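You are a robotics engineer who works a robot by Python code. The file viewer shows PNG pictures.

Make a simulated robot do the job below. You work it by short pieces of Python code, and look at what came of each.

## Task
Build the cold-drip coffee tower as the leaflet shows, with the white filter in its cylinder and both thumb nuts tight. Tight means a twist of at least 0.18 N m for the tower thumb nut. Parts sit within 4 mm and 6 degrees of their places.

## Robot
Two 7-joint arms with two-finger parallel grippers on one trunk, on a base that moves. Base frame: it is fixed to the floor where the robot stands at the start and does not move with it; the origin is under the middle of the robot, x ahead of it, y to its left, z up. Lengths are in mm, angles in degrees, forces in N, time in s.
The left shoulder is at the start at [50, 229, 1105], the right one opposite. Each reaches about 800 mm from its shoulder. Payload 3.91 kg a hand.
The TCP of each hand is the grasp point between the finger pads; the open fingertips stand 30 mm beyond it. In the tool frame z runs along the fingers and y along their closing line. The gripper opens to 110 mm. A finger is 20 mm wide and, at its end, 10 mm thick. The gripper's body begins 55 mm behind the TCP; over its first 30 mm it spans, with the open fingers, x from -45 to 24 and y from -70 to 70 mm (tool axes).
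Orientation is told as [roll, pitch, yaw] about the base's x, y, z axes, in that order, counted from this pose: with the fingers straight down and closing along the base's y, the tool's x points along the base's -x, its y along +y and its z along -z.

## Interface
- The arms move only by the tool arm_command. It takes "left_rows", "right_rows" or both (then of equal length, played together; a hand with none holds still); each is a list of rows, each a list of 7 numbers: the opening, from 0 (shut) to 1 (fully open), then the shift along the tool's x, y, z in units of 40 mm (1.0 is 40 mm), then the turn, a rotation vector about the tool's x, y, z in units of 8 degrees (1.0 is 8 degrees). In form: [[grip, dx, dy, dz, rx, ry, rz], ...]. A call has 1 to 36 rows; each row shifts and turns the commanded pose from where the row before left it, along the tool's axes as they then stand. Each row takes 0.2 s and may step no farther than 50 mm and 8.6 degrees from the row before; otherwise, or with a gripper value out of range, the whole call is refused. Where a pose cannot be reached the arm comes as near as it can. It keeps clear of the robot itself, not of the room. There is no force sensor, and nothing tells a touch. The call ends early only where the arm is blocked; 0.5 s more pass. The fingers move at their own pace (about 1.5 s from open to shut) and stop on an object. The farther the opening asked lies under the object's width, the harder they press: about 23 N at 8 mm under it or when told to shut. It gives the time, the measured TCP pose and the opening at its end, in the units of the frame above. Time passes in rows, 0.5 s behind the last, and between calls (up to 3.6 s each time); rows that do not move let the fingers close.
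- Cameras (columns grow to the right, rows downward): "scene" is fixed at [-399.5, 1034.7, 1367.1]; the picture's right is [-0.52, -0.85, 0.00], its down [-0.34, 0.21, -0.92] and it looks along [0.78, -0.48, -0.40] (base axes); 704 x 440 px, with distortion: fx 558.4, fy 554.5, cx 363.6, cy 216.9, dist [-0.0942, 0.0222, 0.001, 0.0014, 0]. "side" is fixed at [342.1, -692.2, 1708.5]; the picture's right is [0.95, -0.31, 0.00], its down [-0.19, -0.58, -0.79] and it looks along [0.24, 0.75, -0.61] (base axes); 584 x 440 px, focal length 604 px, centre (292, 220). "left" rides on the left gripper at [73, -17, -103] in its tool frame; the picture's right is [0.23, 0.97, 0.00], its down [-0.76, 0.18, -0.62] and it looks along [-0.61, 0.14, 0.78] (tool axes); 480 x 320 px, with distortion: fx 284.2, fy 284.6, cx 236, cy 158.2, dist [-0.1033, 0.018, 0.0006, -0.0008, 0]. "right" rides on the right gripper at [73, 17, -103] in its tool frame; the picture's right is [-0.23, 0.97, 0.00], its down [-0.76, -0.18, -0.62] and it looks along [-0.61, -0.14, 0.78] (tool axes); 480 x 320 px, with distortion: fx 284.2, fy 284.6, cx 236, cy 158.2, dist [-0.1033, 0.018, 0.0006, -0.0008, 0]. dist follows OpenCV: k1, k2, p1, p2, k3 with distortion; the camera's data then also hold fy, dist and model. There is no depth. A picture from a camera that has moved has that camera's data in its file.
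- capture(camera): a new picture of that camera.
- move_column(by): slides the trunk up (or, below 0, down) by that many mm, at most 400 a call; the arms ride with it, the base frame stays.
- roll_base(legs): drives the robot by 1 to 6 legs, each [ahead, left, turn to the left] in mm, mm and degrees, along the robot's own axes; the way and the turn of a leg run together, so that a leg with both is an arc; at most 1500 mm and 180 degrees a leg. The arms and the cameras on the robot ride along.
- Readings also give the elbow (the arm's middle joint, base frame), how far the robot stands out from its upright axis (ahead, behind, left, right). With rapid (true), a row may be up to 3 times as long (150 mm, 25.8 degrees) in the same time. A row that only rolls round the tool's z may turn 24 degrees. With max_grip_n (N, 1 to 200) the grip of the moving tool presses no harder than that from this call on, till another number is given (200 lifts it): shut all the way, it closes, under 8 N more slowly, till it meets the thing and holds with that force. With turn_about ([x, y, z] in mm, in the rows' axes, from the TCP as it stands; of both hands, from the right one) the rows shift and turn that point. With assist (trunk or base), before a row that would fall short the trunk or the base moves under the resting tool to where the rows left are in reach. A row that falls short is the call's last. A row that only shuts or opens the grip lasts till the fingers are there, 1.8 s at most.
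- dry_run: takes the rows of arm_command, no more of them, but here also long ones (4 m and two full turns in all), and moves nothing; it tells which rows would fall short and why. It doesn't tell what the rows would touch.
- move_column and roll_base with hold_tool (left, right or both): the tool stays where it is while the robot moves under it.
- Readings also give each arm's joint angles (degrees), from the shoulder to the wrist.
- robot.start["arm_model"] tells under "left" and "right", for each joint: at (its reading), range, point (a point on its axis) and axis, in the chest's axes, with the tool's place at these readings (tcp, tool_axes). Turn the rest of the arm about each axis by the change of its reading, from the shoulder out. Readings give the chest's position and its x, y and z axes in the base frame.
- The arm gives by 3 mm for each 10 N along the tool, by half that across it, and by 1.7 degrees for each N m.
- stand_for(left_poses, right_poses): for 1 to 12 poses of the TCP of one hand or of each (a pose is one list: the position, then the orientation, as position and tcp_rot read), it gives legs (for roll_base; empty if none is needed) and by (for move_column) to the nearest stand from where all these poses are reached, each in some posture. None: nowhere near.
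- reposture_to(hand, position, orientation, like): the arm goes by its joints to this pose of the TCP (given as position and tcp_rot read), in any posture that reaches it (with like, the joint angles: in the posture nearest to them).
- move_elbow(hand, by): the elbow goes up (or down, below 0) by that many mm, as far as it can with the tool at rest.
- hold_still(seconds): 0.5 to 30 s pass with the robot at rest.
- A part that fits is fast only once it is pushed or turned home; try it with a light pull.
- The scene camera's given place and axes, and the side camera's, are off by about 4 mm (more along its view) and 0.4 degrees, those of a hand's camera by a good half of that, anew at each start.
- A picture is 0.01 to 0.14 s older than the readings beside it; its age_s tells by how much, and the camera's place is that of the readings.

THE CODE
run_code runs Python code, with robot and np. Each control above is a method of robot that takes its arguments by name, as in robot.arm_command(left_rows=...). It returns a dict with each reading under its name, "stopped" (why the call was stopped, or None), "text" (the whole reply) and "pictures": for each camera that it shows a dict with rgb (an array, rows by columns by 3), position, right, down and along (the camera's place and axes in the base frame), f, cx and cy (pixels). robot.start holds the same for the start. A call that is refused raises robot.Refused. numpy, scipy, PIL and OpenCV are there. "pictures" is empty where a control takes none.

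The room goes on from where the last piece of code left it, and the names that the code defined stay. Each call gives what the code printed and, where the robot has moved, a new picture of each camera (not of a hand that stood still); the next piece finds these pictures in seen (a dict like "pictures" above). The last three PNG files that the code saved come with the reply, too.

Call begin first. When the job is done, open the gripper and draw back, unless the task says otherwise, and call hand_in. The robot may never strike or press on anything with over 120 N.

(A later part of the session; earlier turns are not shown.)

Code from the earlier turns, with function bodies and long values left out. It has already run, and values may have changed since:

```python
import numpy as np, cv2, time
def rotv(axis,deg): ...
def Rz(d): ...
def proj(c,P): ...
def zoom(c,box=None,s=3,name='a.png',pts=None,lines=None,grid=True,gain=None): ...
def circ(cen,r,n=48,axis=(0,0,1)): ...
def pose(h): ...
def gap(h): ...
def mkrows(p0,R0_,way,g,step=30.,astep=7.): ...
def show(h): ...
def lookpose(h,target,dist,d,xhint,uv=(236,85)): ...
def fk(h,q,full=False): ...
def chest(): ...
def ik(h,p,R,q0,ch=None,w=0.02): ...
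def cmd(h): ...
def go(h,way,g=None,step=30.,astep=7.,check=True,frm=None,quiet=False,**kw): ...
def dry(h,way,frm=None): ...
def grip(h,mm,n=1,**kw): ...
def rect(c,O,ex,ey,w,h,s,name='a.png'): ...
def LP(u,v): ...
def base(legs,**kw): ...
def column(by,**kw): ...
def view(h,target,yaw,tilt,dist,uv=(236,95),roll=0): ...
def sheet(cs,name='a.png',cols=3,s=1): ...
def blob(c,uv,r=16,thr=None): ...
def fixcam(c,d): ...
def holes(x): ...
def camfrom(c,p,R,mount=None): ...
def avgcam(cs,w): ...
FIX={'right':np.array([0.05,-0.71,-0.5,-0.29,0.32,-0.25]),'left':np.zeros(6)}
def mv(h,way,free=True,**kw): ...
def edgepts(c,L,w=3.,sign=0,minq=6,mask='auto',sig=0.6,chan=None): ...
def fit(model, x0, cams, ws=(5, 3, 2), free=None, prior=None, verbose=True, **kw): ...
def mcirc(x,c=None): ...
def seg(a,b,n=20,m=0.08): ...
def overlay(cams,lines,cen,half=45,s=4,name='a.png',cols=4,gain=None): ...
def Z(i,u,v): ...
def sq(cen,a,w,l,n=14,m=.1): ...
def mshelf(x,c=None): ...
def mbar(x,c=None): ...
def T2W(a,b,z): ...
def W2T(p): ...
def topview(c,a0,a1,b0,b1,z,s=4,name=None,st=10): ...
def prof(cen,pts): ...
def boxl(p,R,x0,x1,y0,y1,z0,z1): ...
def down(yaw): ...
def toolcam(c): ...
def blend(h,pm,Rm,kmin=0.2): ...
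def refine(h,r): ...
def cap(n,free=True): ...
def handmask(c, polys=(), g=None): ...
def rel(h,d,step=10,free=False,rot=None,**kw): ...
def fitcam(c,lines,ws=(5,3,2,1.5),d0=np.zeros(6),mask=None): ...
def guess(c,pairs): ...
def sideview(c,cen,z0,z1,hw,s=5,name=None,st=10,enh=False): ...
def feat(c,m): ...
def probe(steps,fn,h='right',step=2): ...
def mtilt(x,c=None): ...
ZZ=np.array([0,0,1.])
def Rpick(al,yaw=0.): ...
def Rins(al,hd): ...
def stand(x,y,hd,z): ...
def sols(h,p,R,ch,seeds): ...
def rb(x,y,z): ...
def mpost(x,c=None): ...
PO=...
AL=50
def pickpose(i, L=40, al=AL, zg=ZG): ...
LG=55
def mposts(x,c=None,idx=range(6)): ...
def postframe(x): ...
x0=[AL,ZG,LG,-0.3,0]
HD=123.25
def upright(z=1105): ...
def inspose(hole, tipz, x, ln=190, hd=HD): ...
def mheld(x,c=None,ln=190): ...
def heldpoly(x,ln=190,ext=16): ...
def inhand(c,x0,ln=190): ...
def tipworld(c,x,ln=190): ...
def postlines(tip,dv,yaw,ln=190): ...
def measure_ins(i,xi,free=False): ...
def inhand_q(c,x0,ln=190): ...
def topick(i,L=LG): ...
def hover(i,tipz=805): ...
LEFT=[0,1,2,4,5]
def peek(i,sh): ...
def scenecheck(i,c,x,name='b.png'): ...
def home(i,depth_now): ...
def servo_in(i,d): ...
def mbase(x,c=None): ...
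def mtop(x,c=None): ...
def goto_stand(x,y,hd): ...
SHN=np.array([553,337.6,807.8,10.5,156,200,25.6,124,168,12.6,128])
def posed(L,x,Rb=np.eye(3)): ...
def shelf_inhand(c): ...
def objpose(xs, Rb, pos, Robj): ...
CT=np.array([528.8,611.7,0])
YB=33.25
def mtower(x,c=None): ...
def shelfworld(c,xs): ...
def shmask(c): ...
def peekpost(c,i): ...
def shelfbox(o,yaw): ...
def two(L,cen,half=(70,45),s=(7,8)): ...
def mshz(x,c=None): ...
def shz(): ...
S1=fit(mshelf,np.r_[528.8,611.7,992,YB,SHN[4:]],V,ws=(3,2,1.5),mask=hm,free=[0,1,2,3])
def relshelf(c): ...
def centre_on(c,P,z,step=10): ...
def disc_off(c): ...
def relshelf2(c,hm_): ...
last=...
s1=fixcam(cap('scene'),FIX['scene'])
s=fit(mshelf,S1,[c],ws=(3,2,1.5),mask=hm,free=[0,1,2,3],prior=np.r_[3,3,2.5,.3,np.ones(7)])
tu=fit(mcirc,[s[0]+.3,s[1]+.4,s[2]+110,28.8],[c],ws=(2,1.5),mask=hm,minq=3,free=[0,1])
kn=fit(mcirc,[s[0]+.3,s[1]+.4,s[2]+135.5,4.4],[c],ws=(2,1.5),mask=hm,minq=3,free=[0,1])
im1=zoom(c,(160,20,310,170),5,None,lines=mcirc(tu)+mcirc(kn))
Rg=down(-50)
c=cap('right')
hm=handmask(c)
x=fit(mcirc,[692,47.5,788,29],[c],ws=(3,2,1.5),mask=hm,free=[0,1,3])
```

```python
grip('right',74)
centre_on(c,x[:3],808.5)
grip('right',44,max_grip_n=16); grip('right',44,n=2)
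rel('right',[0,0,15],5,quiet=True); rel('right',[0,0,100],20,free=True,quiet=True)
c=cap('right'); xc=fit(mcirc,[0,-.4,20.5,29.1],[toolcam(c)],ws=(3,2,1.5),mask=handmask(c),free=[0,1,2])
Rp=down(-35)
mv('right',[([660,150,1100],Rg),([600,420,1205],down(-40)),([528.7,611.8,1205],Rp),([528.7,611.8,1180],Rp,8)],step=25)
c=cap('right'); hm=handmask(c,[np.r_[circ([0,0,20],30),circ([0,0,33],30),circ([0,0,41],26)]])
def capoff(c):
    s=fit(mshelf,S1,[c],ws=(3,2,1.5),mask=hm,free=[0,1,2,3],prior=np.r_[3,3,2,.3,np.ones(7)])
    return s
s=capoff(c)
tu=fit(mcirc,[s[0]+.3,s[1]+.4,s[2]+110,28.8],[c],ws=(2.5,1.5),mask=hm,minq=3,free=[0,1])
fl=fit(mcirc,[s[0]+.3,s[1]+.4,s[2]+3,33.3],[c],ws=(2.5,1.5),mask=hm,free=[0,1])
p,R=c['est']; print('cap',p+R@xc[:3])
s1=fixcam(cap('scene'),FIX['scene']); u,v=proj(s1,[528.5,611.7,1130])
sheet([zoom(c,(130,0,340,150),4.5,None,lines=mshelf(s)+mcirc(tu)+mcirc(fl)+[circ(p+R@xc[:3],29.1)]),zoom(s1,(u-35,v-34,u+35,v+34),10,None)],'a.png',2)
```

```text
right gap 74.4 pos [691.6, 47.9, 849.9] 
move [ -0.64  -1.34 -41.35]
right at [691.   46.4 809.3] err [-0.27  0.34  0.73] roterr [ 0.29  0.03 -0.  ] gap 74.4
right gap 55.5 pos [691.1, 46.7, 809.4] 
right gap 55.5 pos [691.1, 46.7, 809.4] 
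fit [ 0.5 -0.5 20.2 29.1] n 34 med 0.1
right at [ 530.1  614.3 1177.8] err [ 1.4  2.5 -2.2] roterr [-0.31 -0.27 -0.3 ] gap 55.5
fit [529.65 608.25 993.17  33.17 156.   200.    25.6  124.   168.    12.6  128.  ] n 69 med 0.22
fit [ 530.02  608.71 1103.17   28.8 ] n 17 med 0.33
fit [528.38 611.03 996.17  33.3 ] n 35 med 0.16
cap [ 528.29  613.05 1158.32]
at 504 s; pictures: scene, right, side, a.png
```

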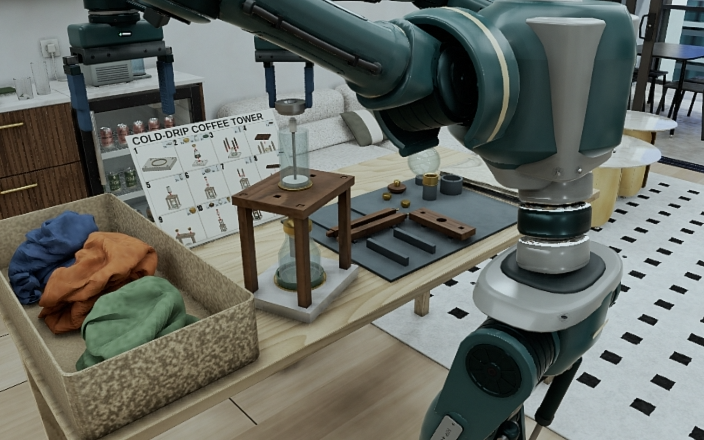

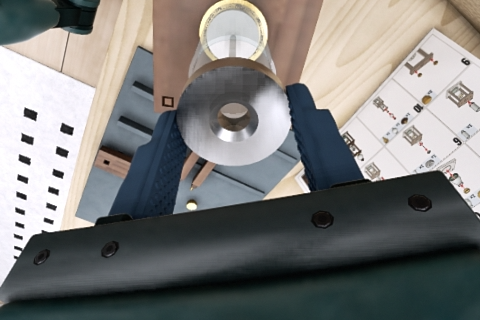

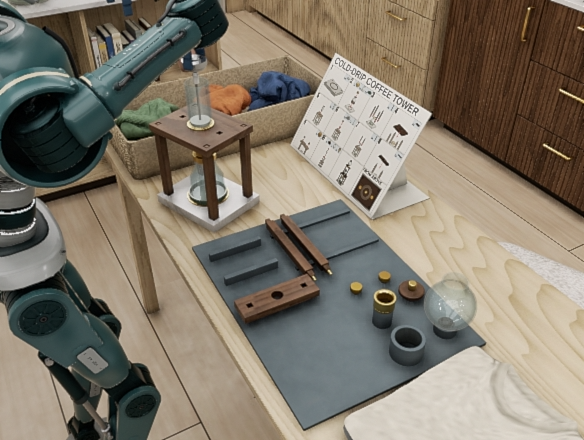

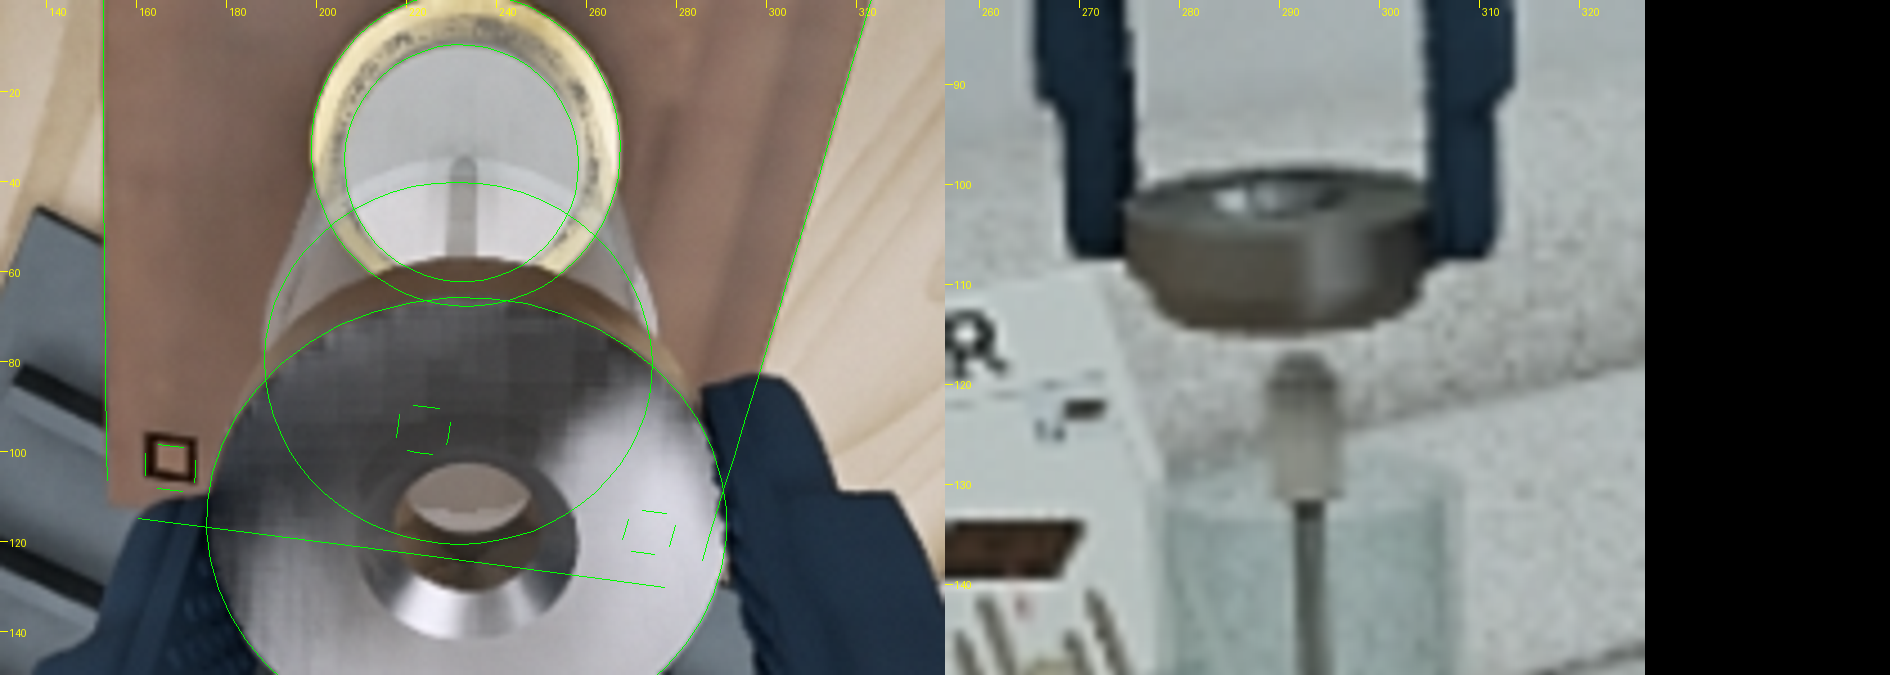

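```python
rel('right',[-0.2,-2.3,-5],3,quiet=True)
FL0=np.array([528.4,611.3,996,33.3])
def relfl(c):
    f=fit(lambda x,c:mcirc(x)+mshelf(np.r_[x[0]-.3,x[1]-.5,x[2]-3,S1[3:]])[1:4:2],FL0,[c],ws=(3,2,1.5),mask=hm,free=[0,1,2],verbose=False)
    x=fit(mcirc,xc,[toolcam(c)],ws=(2,1.5),mask=handmask(c),free=[0,1,2],verbose=False)
    p,R=c['est']; return p+R@x[:3]-f[:3]
def scenezoom(P,half=30,s=10,name=None,lines=None,cam='scene'):
    s1=fixcam(cap(cam),FIX[cam]); u,v=proj(s1,P); return zoom(s1,(int(u)-half,int(v)-half,int(u)+half,int(v)+half),s,name,lines=lines)
def descend(steps,fn,lim=2.8,h='right'):
    e0=None
    for dz in steps:
        if dz: rel(h,[0,0,dz],2 if dz>-7 else 4,quiet=True)
        c=cap(h,False); f=fn(c); e=f[2]-cmd(h)[0][2]
        if e0 is None: e0=e
        print('cmd z %.1f read %.1f'%(cmd(h)[0][2],pose(h)[0][2]),'rel',f,'lag %.1f'%(e-e0))
        if e-e0>lim: print('resistance'); break
    return c
c=descend([0],relfl); im1=scenezoom([528.5,611.7,1120])
c=descend([0,-5,-4,-4,-8],relfl); im2=scenezoom([528.5,611.7,1120]); sheet([im1,im2],'a.png',2)
```

```text
cmd z 1174.1 read 1173.6 rel [  0.29  -0.16 157.1 ] lag 0.0
cmd z 1174.1 read 1173.6 rel [  0.3   -0.16 157.09] lag 0.0
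cmd z 1169.1 read 1166.7 rel [  0.2   -0.03 151.03] lag -1.1
cmd z 1165.1 read 1163.7 rel [  0.61  -0.22 147.56] lag -0.5
cmd z 1161.1 read 1158.9 rel [  0.43   0.05 143.25] lag -0.8
cmd z 1153.1 read 1151.0 rel [  0.95   0.05 135.03] lag -1.1
at 508 s; pictures: scene, right, side, a.png
```

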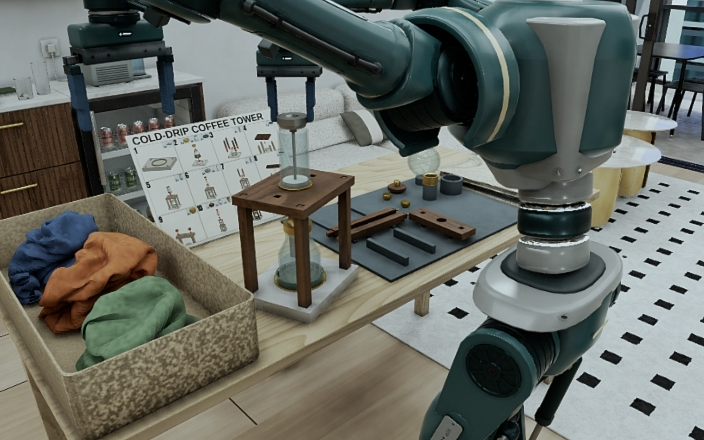

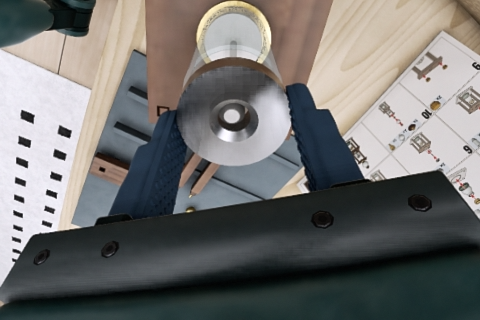

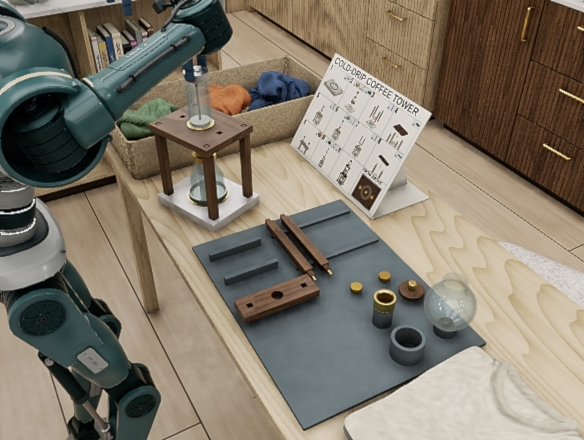

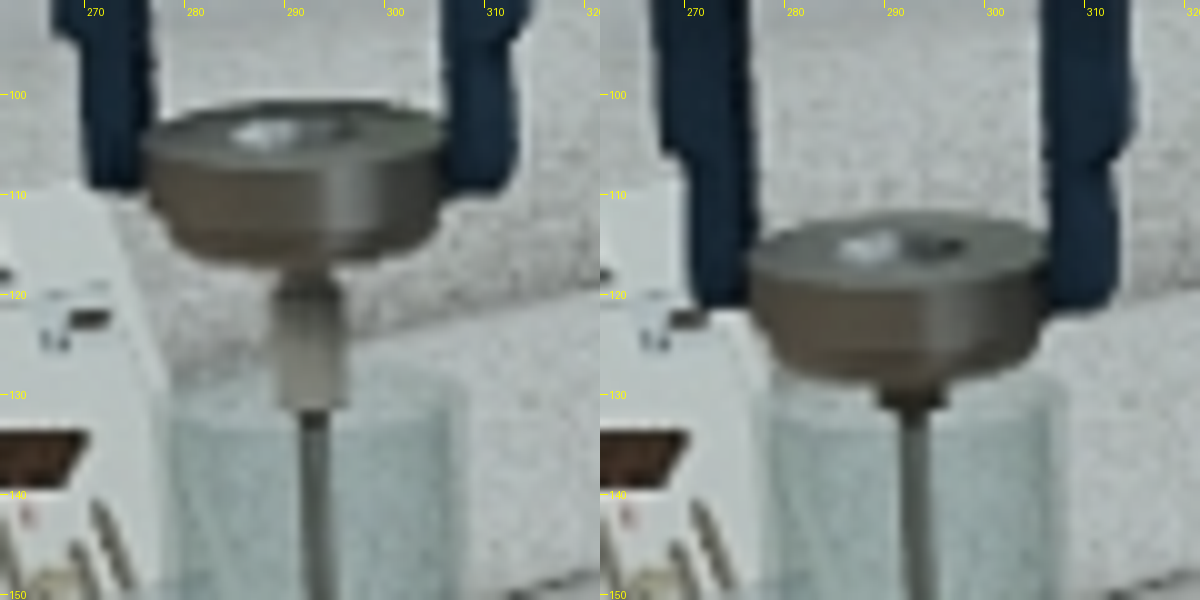

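```python
rel('right',[-0.6,0,-3],2,quiet=True)
c=descend([0,-4,-4,-3,-2,-2,-2],relfl,lim=2.2)
_=scenezoom([528.5,611.7,1110],name='a.png',s=12)
```

```text
cmd z 1150.1 read 1148.3 rel [ -0.72   0.24 132.12] lag 0.0
cmd z 1146.1 read 1142.9 rel [  0.29  -0.57 128.07] lag -0.0
cmd z 1142.1 read 1141.0 rel [ -0.45  -0.18 124.2 ] lag 0.1
cmd z 1139.1 read 1136.7 rel [ -0.59   0.08 121.54] lag 0.4
cmd z 1137.1 read 1136.6 rel [ -0.6   -0.22 120.15] lag 1.0
cmd z 1135.1 read 1136.5 rel [ -0.46  -0.34 119.55] lag 2.4
resistance
at 511 s; pictures: scene, right, side, a.png
```

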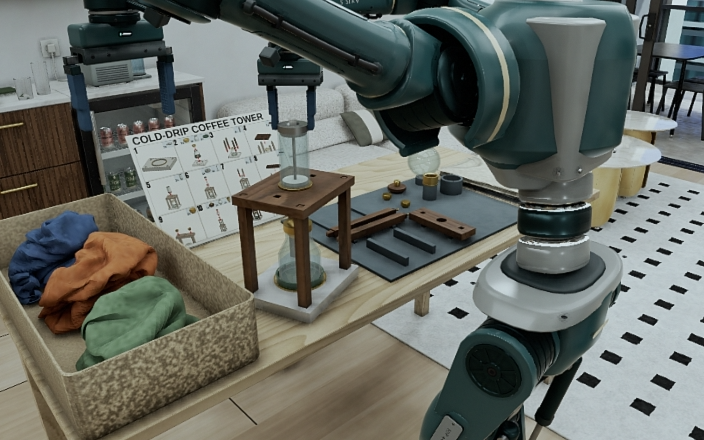

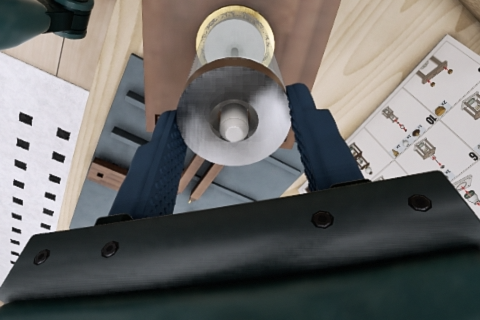

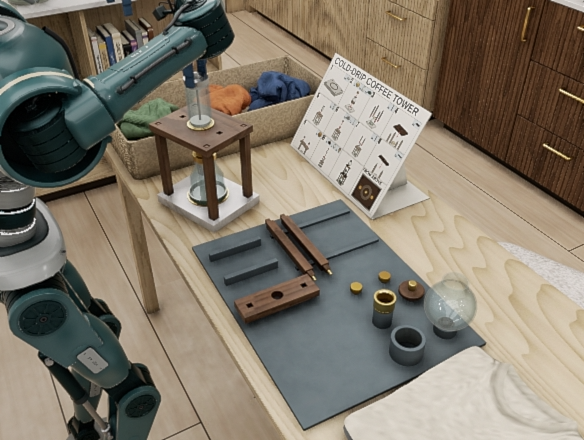

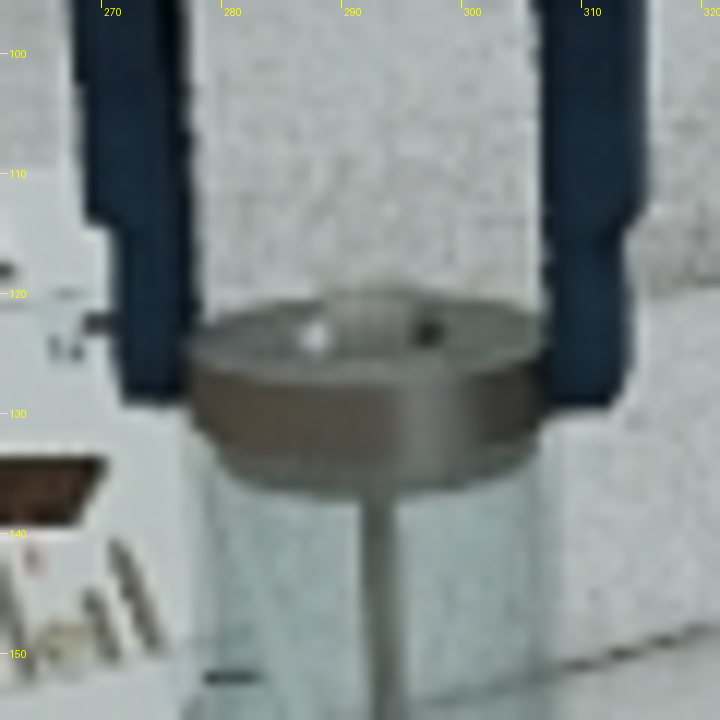

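```python
rel('right',[0,0,2.4],2,quiet=True); grip('right',78)
rel('right',[0,0,60],12,free=True)
im0=scenezoom([528.5,611.7,1070],half=55,s=5)
mv('right',[([620,400,1190],down(-40)),([680,300,1050],down(-50))])
PV=[]
for t,yaw,tilt,dist in [(T2W(736,205,790),-5,15,270),(T2W(736,170,790),-80,15,260)]:
    mv('right',[view('right',t,yaw,tilt,dist)]); PV.append(cap('right'))
hm=handmask(PV[0])
for i in (0,1): print(PO[i]); PO[i]=fit(mpost,PO[i],PV,ws=(3,2,1.5),mask=hm)
sheet([topview(PV[0],690,785,70,345,786,5),topview(PV[1],690,785,70,345,786,5)],'a.png',1); im0.save('b.png')
ch=chest()
MH=[CT+Rz(YB)@[0,s_*64,0]+[0,0,992.6] for s_ in(1,-1)]; print(MH)
for i in(0,1):
    print(sols('right',*pickpose(i,LG),ch,[[90,50,-110,80,-50,50,110]]), sols('right',*inspose(MH[i],977,x0,200),ch,[[90,20,-100,80,-50,50,-40]]),sols('right',*inspose(MH[i],1150,x0,200),ch,[[90,20,-100,80,-50,50,-40]]))
```

```text
right gap 77.7 pos [529.8, 611.5, 1136.5] 
right at [ 530.4  610.4 1197.1] err [ 2.39  0.07 -0.43] roterr [-0.1  -0.02 -0.2 ] gap 77.7
right at [ 683.2  301.6 1046.6] err [ 3.2  1.6 -3.4] roterr [-0.   0.   0.1] gap 77.7
  (pose estimate reset)
right at [670.  328.2 937.2] err [ 0.14 -0.88  2.24] roterr [-0.02  0.05  0.3 ] gap 77.7
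right at [683.  313.8 925.3] err [-2.56  1.55 -0.  ] roterr [-0.13 -0.1  -0.51] gap 77.7
[715.8  217.03 796.26   0.19 199.03  19.17]
fit [714.63 217.67 800.59   0.35 194.92  18.78] n 80 med 0.1
[756.6  216.89 795.82   0.2  199.33  19.43]
fit [754.91 217.74 800.56   0.34 195.3   18.99] n 77 med 0.1
[array([493.71, 665.22, 992.6 ]), array([563.89, 558.18, 992.6 ])]
[(np.float64(0.0), [61, 44, -102, 60, -40, 47, 78], [492, 46, 1133])] [(np.float64(0.0), [94, 11, -92, 81, -50, 52, -49], [545, 232, 1274])] [(np.float64(0.0), [110, 6, -83, 69, -40, 68, -44], [522, 248, 1361])]
[(np.float64(0.0), [61, 36, -99, 43, -38, 56, 75], [505, 88, 1119])] [(np.float64(0.0), [93, 27, -90, 84, -46, 62, -60], [547, 142, 1264])] [(np.float64(0.0), [109, 22, -83, 72, -38, 77, -52], [534, 166, 1346])]
at 522 s; pictures: scene, right, side, a.png, b.png
```

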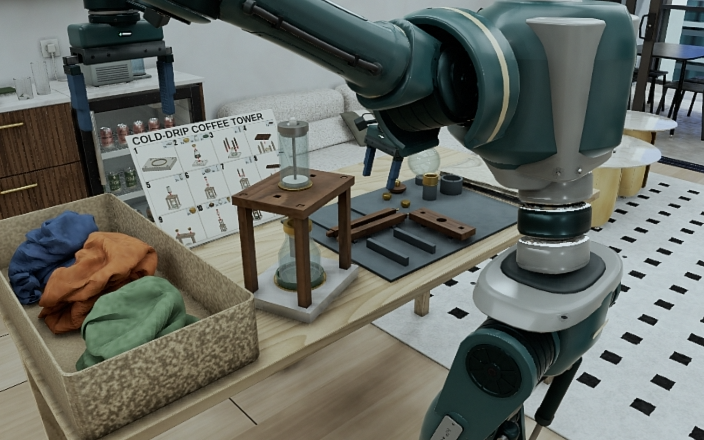

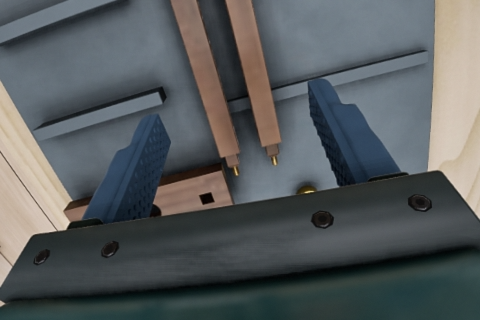

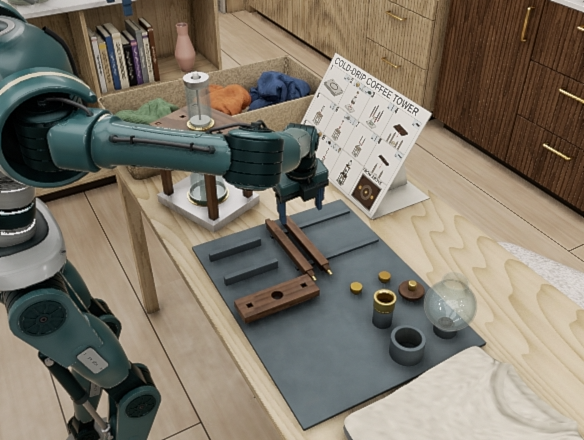

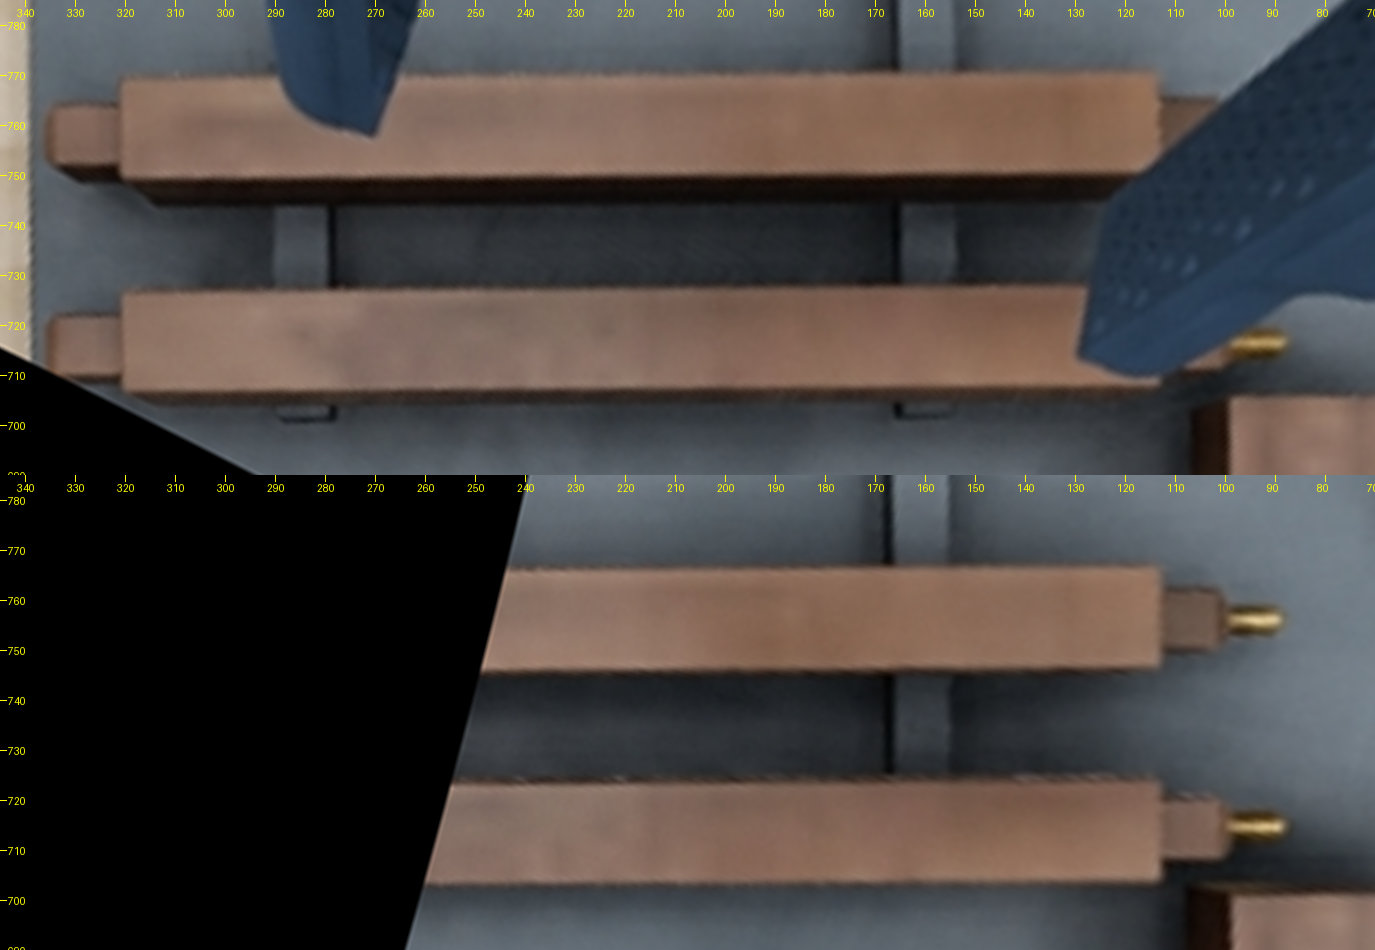

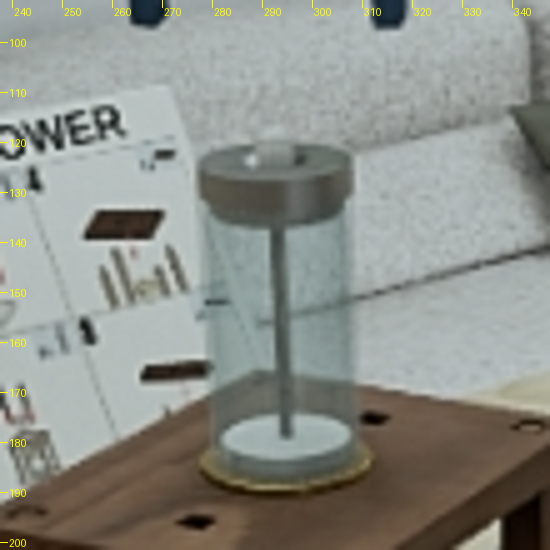

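```python
PO[0]=np.array([715.7,217,796,0.25,200,20]); PO[1]=np.array([756.6,217,796,0.25,200,20])
def topick2(i,way,L=LG):
    p,R=pickpose(i,L); Rm=R@rotv([0,0,1],-85)
    mv('right',way+[([690,290,1020],Rm),(p+[0,0,120],R)],quiet=True)
    grip('right',29,max_grip_n=200)
    mv('right',[(p+[0,0,40],R,20)],quiet=True)
    c=cap('right'); hm=handmask(c)
    x=fit(lambda x,c:mposts(x,c,LEFT),[0,0,0],[c],ws=(3.5,2,1.5),mask=hm,free=[0,2],prior=[2,1,1.5])
    assert abs(x[0])<3 and abs(x[2])<3
    p=p+T2W(x[0],0,x[2])+(cmd('right')[0]-c['est'][0])
    mv('right',[(p+[0,0,15],R,10),(p,R,5)])
    grip('right',8); grip('right',8,n=2)
    assert 18<gap('right')<21
    mv('right',[(p+[0,0,25],R,8),(p+[-10,0,130],R,25)],quiet=True)
    LEFT.remove(i)
def mshelf2(x,c=None):
    L=mshelf(np.r_[x[:4],SHN[4:]]); return [l for k,l in enumerate(L) if k!=4]
def measure_up(j,xi,free=False,draw=None):
    c=cap('right',free); x=inhand_q(c,xi,200); hm=handmask(c,heldpoly(x,200,30))
    capm=np.r_[circ(CT+[0,0,1116],31),circ(CT+[0,0,993],35)]; cv2.fillConvexPoly(hm,cv2.convexHull(np.clip(proj(c,capm),-900,1400).astype(np.int32)),0)
    b=fit(mshelf2,S1[:4],[c],ws=(3.5,2,1.5),mask=hm,prior=[3,3,2,.3],verbose=False)
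    tip,dv=tipworld(c,x,200); Hh=b[:3]+Rz(b[3])@[0,(64,-64)[j],0]
    print('cmd z %.1f'%cmd('right')[0][2],'hole-tip',Hh-tip,'inhand',x,'shelf',b,'dir',dv[:2]*57.3)
    if draw:
        sheet([zoom(c,(120,60,440,240),3,None,lines=mshelf2(b)+[[c['est'][0]+c['est'][1]@q for q in L] for L in mheld(x,None,200)]),scenezoom(MH[j]+[0,0,15],27,10,lines=postlines(MH[j]+[0,0,tip[2]-b[2]],-ZZ,YB,200))],draw,2)
    return Hh-tip,x,c
def hover2(j):
    p,R=cmd('right'); Rm=R@rotv([0,0,1],-85); R1=Rins(AL,HD)
    mv('right',[([690,290,1050],R),([670,290,1150],Rm),([640,370,1270],R1)],quiet=True)
    p,R=inspose(MH[j],1150,x0,200); mv('right',[(p+[40,-70,0],R),(p,R)],quiet=True)
    p,R=inspose(MH[j],1012,x0,200); mv('right',[(p,R,20)]); show('right')
    return measure_up(j,x0,True,'a.png')
topick2(1,[([690,300,1000],cmd('right')[1])])
d,x,c=hover2(0)
```

```text
right gap 28.9 pos [715.2, 291.2, 924.3] 
fit [ 0.57  0.   -0.02] n 58 med 0.58
right at [714.7 291.2 804. ] err [-2.19 -0.06  1.61] roterr [-0.22  0.11  0.18] gap 28.9
right gap 19.4 pos [714.7, 291.3, 804.1] 
right gap 19.4 pos [714.7, 291.3, 804.1] 
right at [ 502.6  653.5 1187.1] err [-0.18  1.57  0.6 ] roterr [0.17 0.11 0.25] gap 19.3
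right pos [502.6, 653.5, 1187.1] rot [0.0, 50.2, -56.5] gap 19.3 q [97.9, 10.2, -90.2, 80.2, -47.7, 54.3, -48.1] elb [544.4, 233.3, 1291.3] t 547.7
cmd z 1186.9 hole-tip [  0.42  -1.29 -17.68] inhand [50.2  21.78 53.49 -0.32  0.39] shelf [529.64 611.99 992.98  33.23] dir [0.39 0.12]
at 548 s; pictures: scene, right, side, a.png
```

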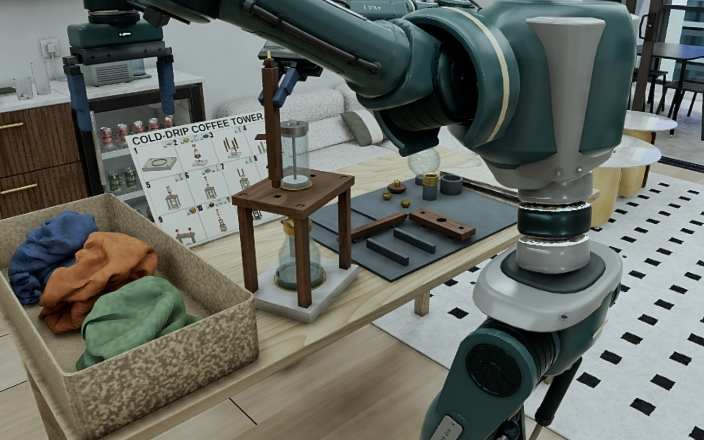

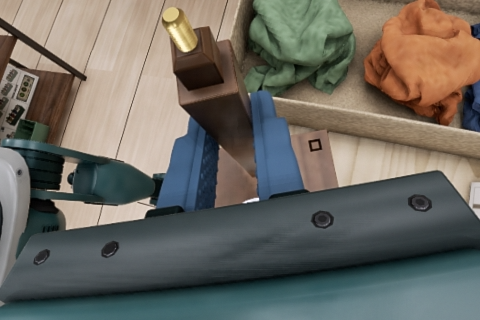

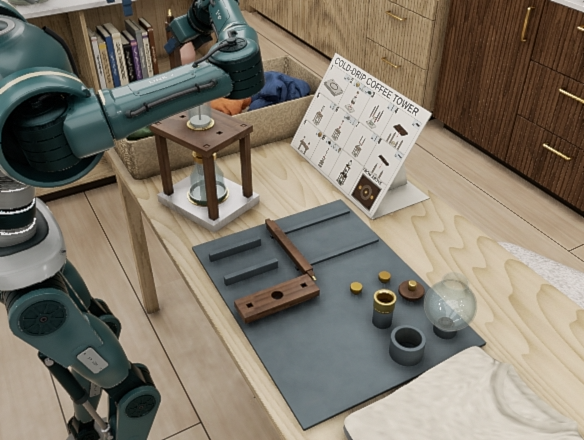

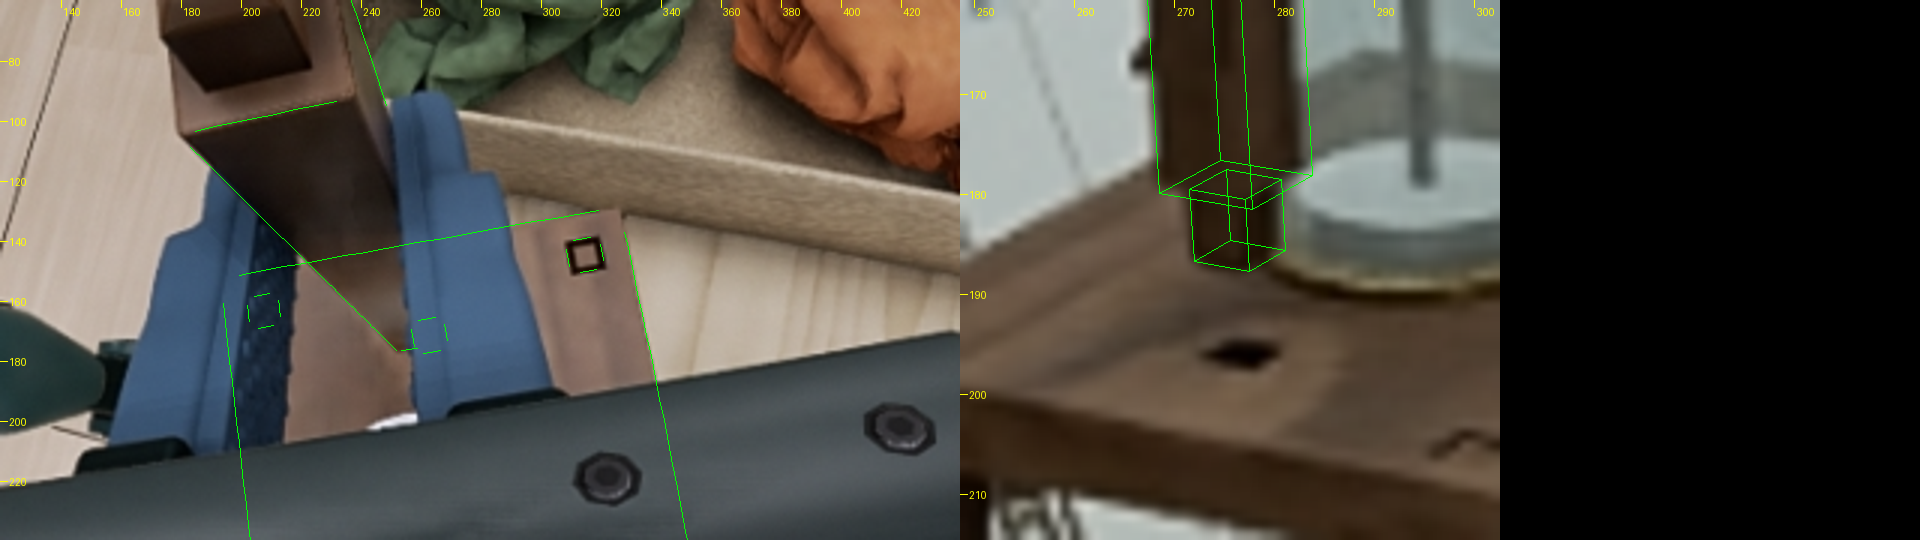

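```python
xi=x
def servo_up(j,d):
    rel('right',[d[0],d[1],d[2]+6],4,quiet=True); d,x,c=measure_up(j,xi)
    rel('right',[d[0]*.8,d[1]*.8,d[2]+3],2,quiet=True); d,x,c=measure_up(j,xi,draw='a.png')
    assert np.hypot(*d[:2])<1.5
    z0=pose('right')[0][2]; zc=cmd('right')[0][2]
    rel('right',[d[0]*.6,d[1]*.6,-5],2,quiet=True); rel('right',[0,0,-5],2); d,x,c=measure_up(j,xi,draw='b.png')
    assert pose('right')[0][2]-cmd('right')[0][2]<2.8,'blocked'
    return d
d=servo_up(0,d)
```

```text
cmd z 1175.2 hole-tip [-1.39  0.08 -6.63] inhand [50.2  21.86 53.44 -0.34  0.42] shelf [529.34 612.98 992.99  33.23] dir [0.37 0.23]
cmd z 1171.6 hole-tip [-0.02  0.42 -2.89] inhand [50.21 21.86 53.44 -0.34  0.42] shelf [528.31 612.67 992.99  33.23] dir [0.37 0.24]
right at [ 502.7  652.6 1162.7] err [0.8  1.21 1.13] roterr [ 0.19 -0.03 -0.06] gap 19.3
cmd z 1161.6 hole-tip [-0.15 -0.1   6.5 ] inhand [50.23 21.81 53.43 -0.34  0.39] shelf [528.97 612.47 992.98  33.22] dir [0.41 0.27]
at 551 s; pictures: scene, right, side, a.png, b.png
```

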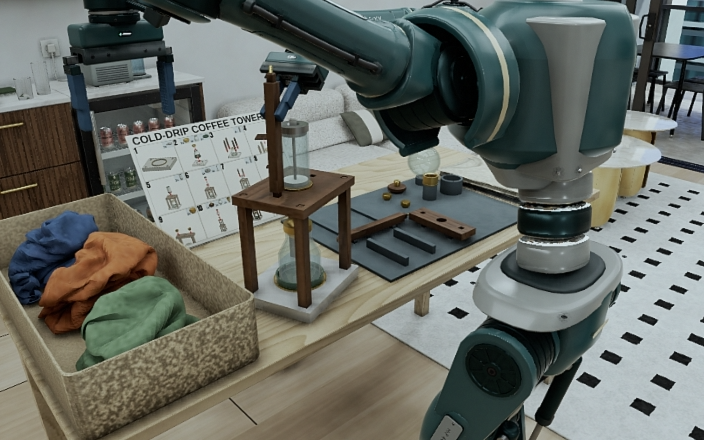

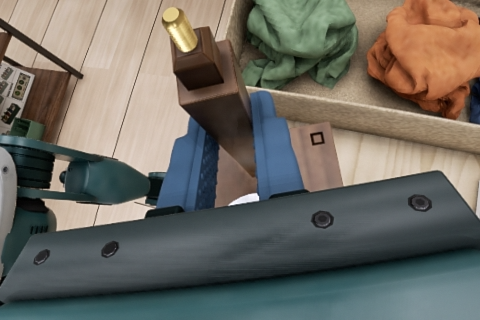

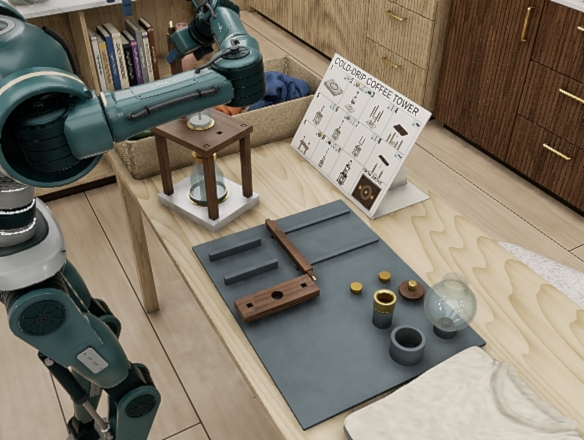

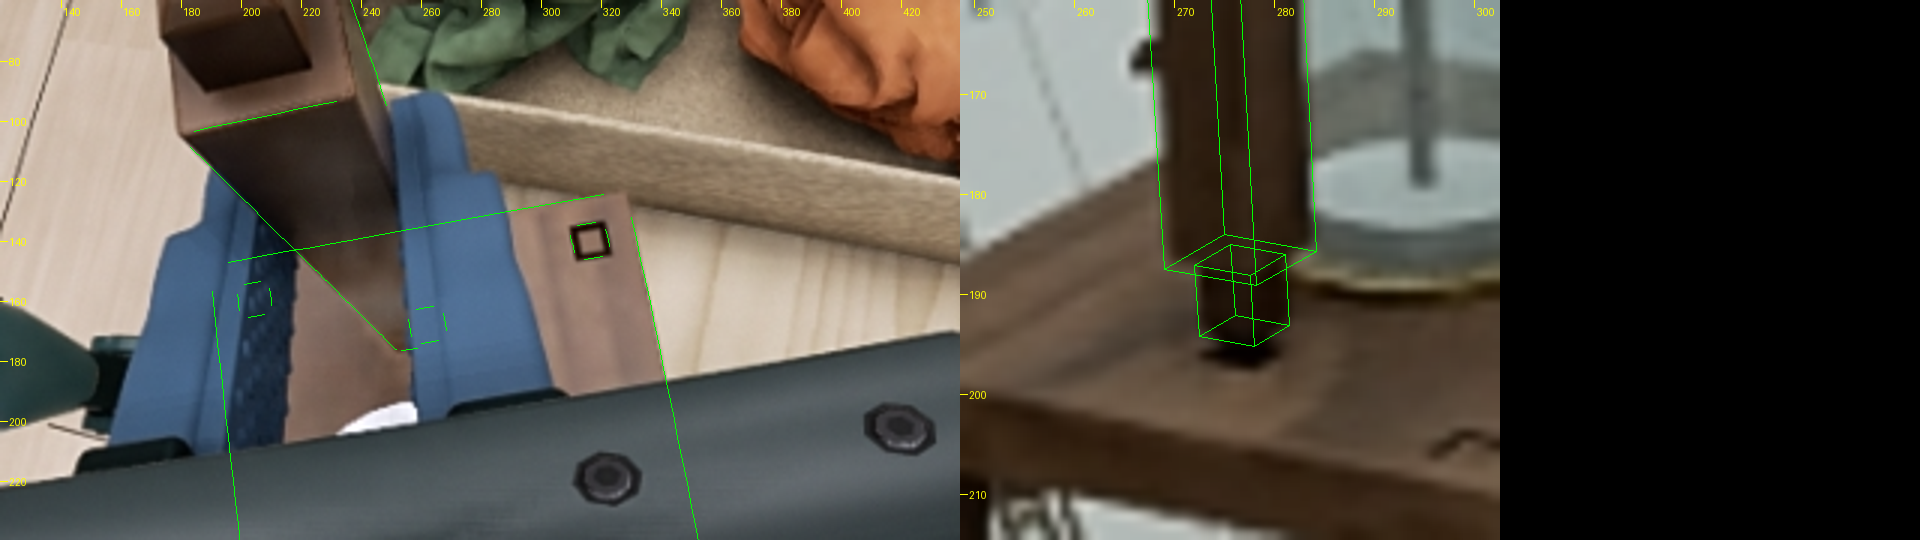

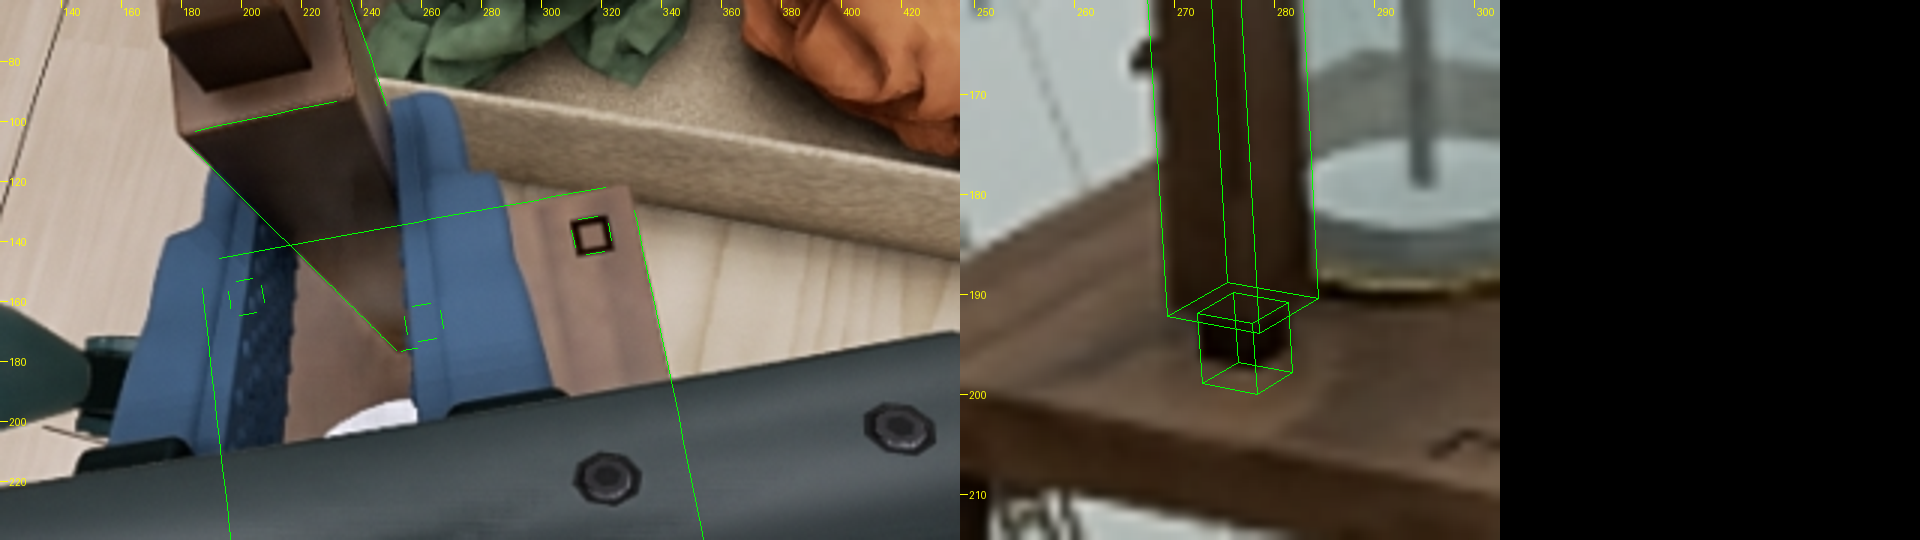

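```python
def home_up(j,dep,name='b.png'):
    rel('right',[0,0,-(17.5-dep)],2.5); rel('right',[0,0,-3.5],2)
    d,x,c=measure_up(j,xi); rel('right',[0,0,3.2],2,quiet=True)
    grip('right',40); p,R=cmd('right')
    mv('right',[(p-R[:,2]*25,R,8),(p-R[:,2]*50+[0,0,70],R,15)],quiet=True)
    scenezoom(MH[j]+[0,0,105],80,5,name,lines=postlines(MH[j]-[0,0,16],-ZZ,YB,200)[:6])
home_up(0,d[2])
R=cmd('right')[1]
topick2(0,[([640,380,1250],R),([670,310,1120],R)])
d,x,c=hover2(1)
```

```text
right at [ 503.3  651.4 1152.9] err [1.4  0.01 2.33] roterr [ 0.19 -0.03 -0.06] gap 19.3
right at [ 502.2  650.9 1152.8] err [ 0.3  -0.49  5.73] roterr [ 0.67 -0.02  0.03] gap 19.3
cmd z 1147.1 hole-tip [-0.32  0.   16.11] inhand [50.25 21.85 53.46 -0.33  0.41] shelf [528.58 612.88 993.01  33.23] dir [0.45 0.69]
right gap 40.3 pos [501.9, 651.2, 1151.4] 
right gap 29.2 pos [677.6, 284.6, 922.0] 
fit [ 0.63  0.   -1.67] n 33 med 0.19
right at [677.1 285.3 800.7] err [0.49 0.93 0.19] roterr [ 0.1   0.02 -0.05] gap 29.2
right gap 19.3 pos [677.0, 285.3, 800.8] 
right gap 19.3 pos [677.0, 285.3, 800.8] 
right at [ 572.4  543.3 1187.8] err [-0.56 -1.59  1.3 ] roterr [ 0.14 -0.21  0.14] gap 19.3
right pos [572.4, 543.3, 1187.8] rot [0.4, 50.0, -56.3] gap 19.3 q [95.8, 27.3, -87.7, 84.0, -44.8, 64.7, -57.9] elb [546.5, 145.2, 1279.9] t 585.2
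cmd z 1186.9 hole-tip [ -3.47   1.96 -20.91] inhand [50.24 19.   54.92 -0.34  0.82] shelf [528.33 612.4  993.04  33.22] dir [0.95 0.34]
at 585 s; pictures: scene, right, side, b.png, a.png
```

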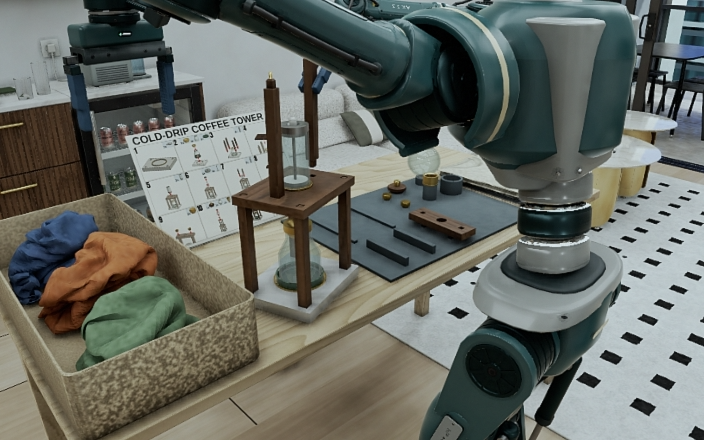

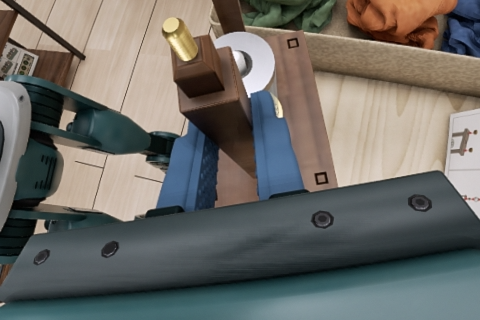

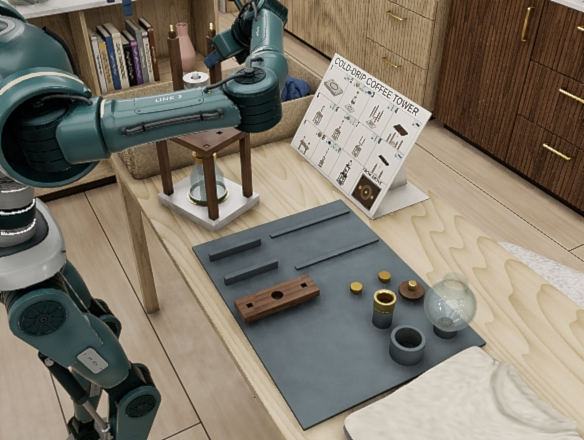

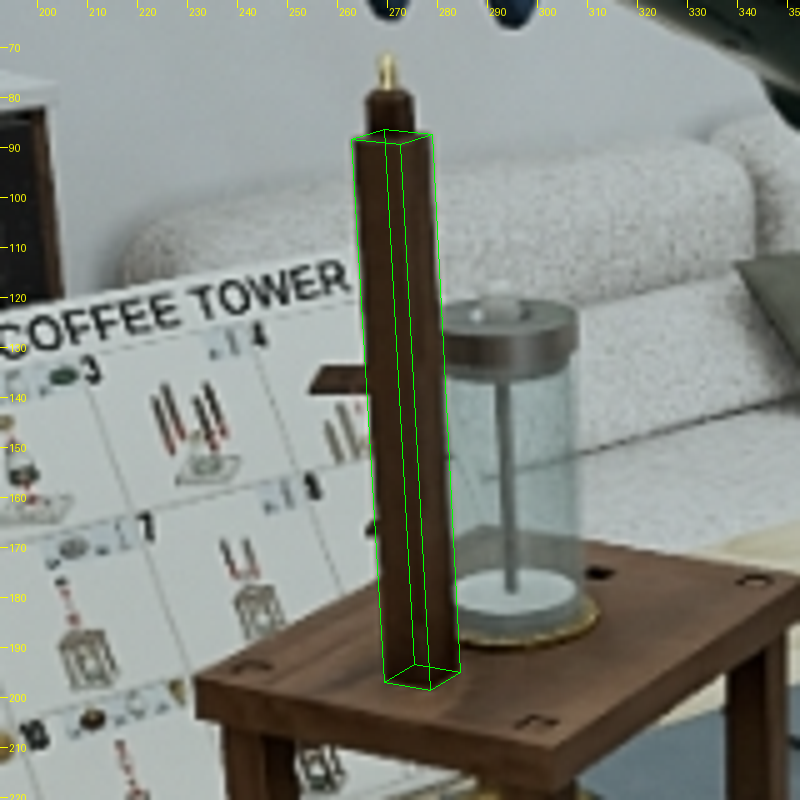

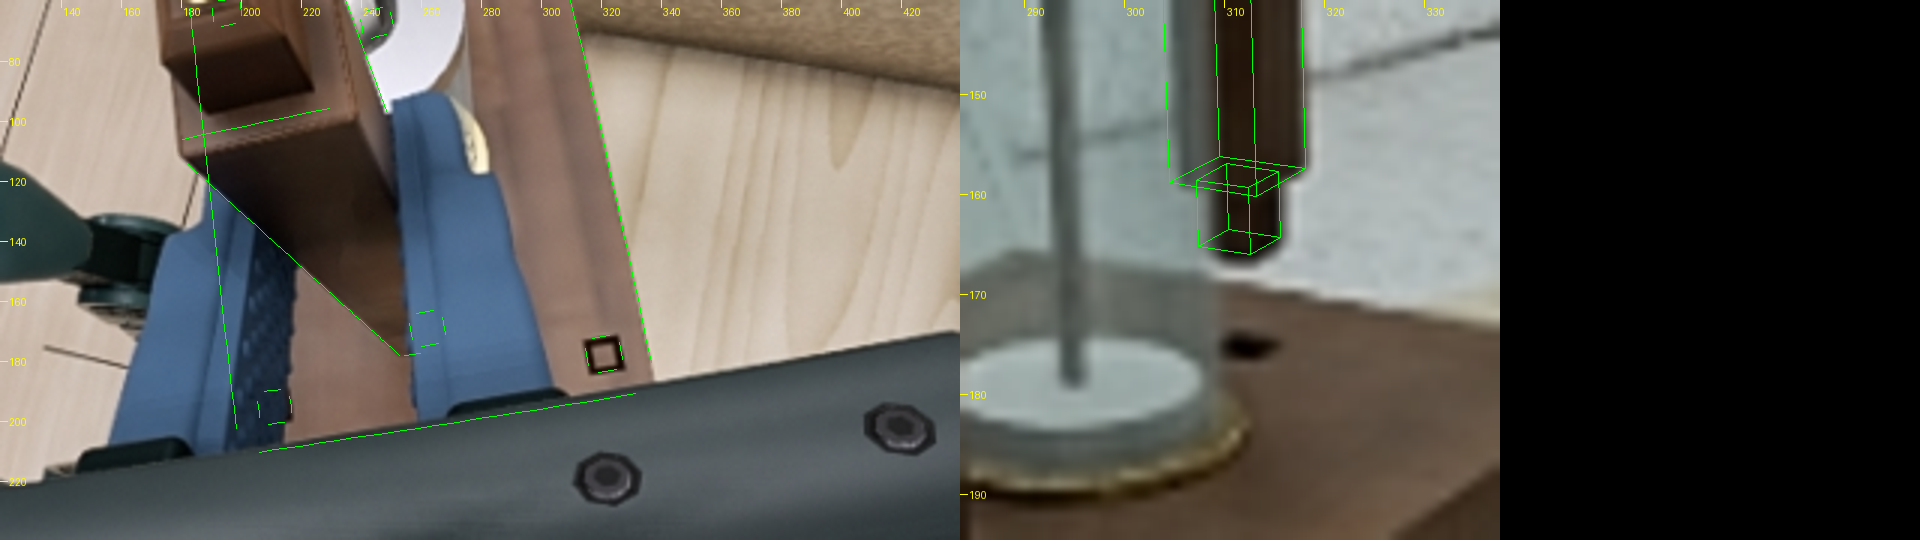

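```python
xi=fit(lambda x,c:mheld(x,c,200),[50.3,18.8,52,-.4,.55],[toolcam(c)],ws=(4,2.5,1.5),mask=None,prior=[.7,2,2,.3,.3],minq=4)
d,x,c=measure_up(1,xi,draw='a.png')
zoom(toolcam(c),(160,60,300,200),7,'b.png',lines=mheld(x,None,200))
```

```text
fit [50.15 19.26 50.71 -0.48  0.73] n 62 med 0.11
cmd z 1186.9 hole-tip [ -2.9    1.88 -16.69] inhand [50.14 19.31 50.66 -0.51  0.73] shelf [528.24 612.13 993.26  33.23] dir [0.9  0.42]
at 585 s; pictures: a.png, b.png
```

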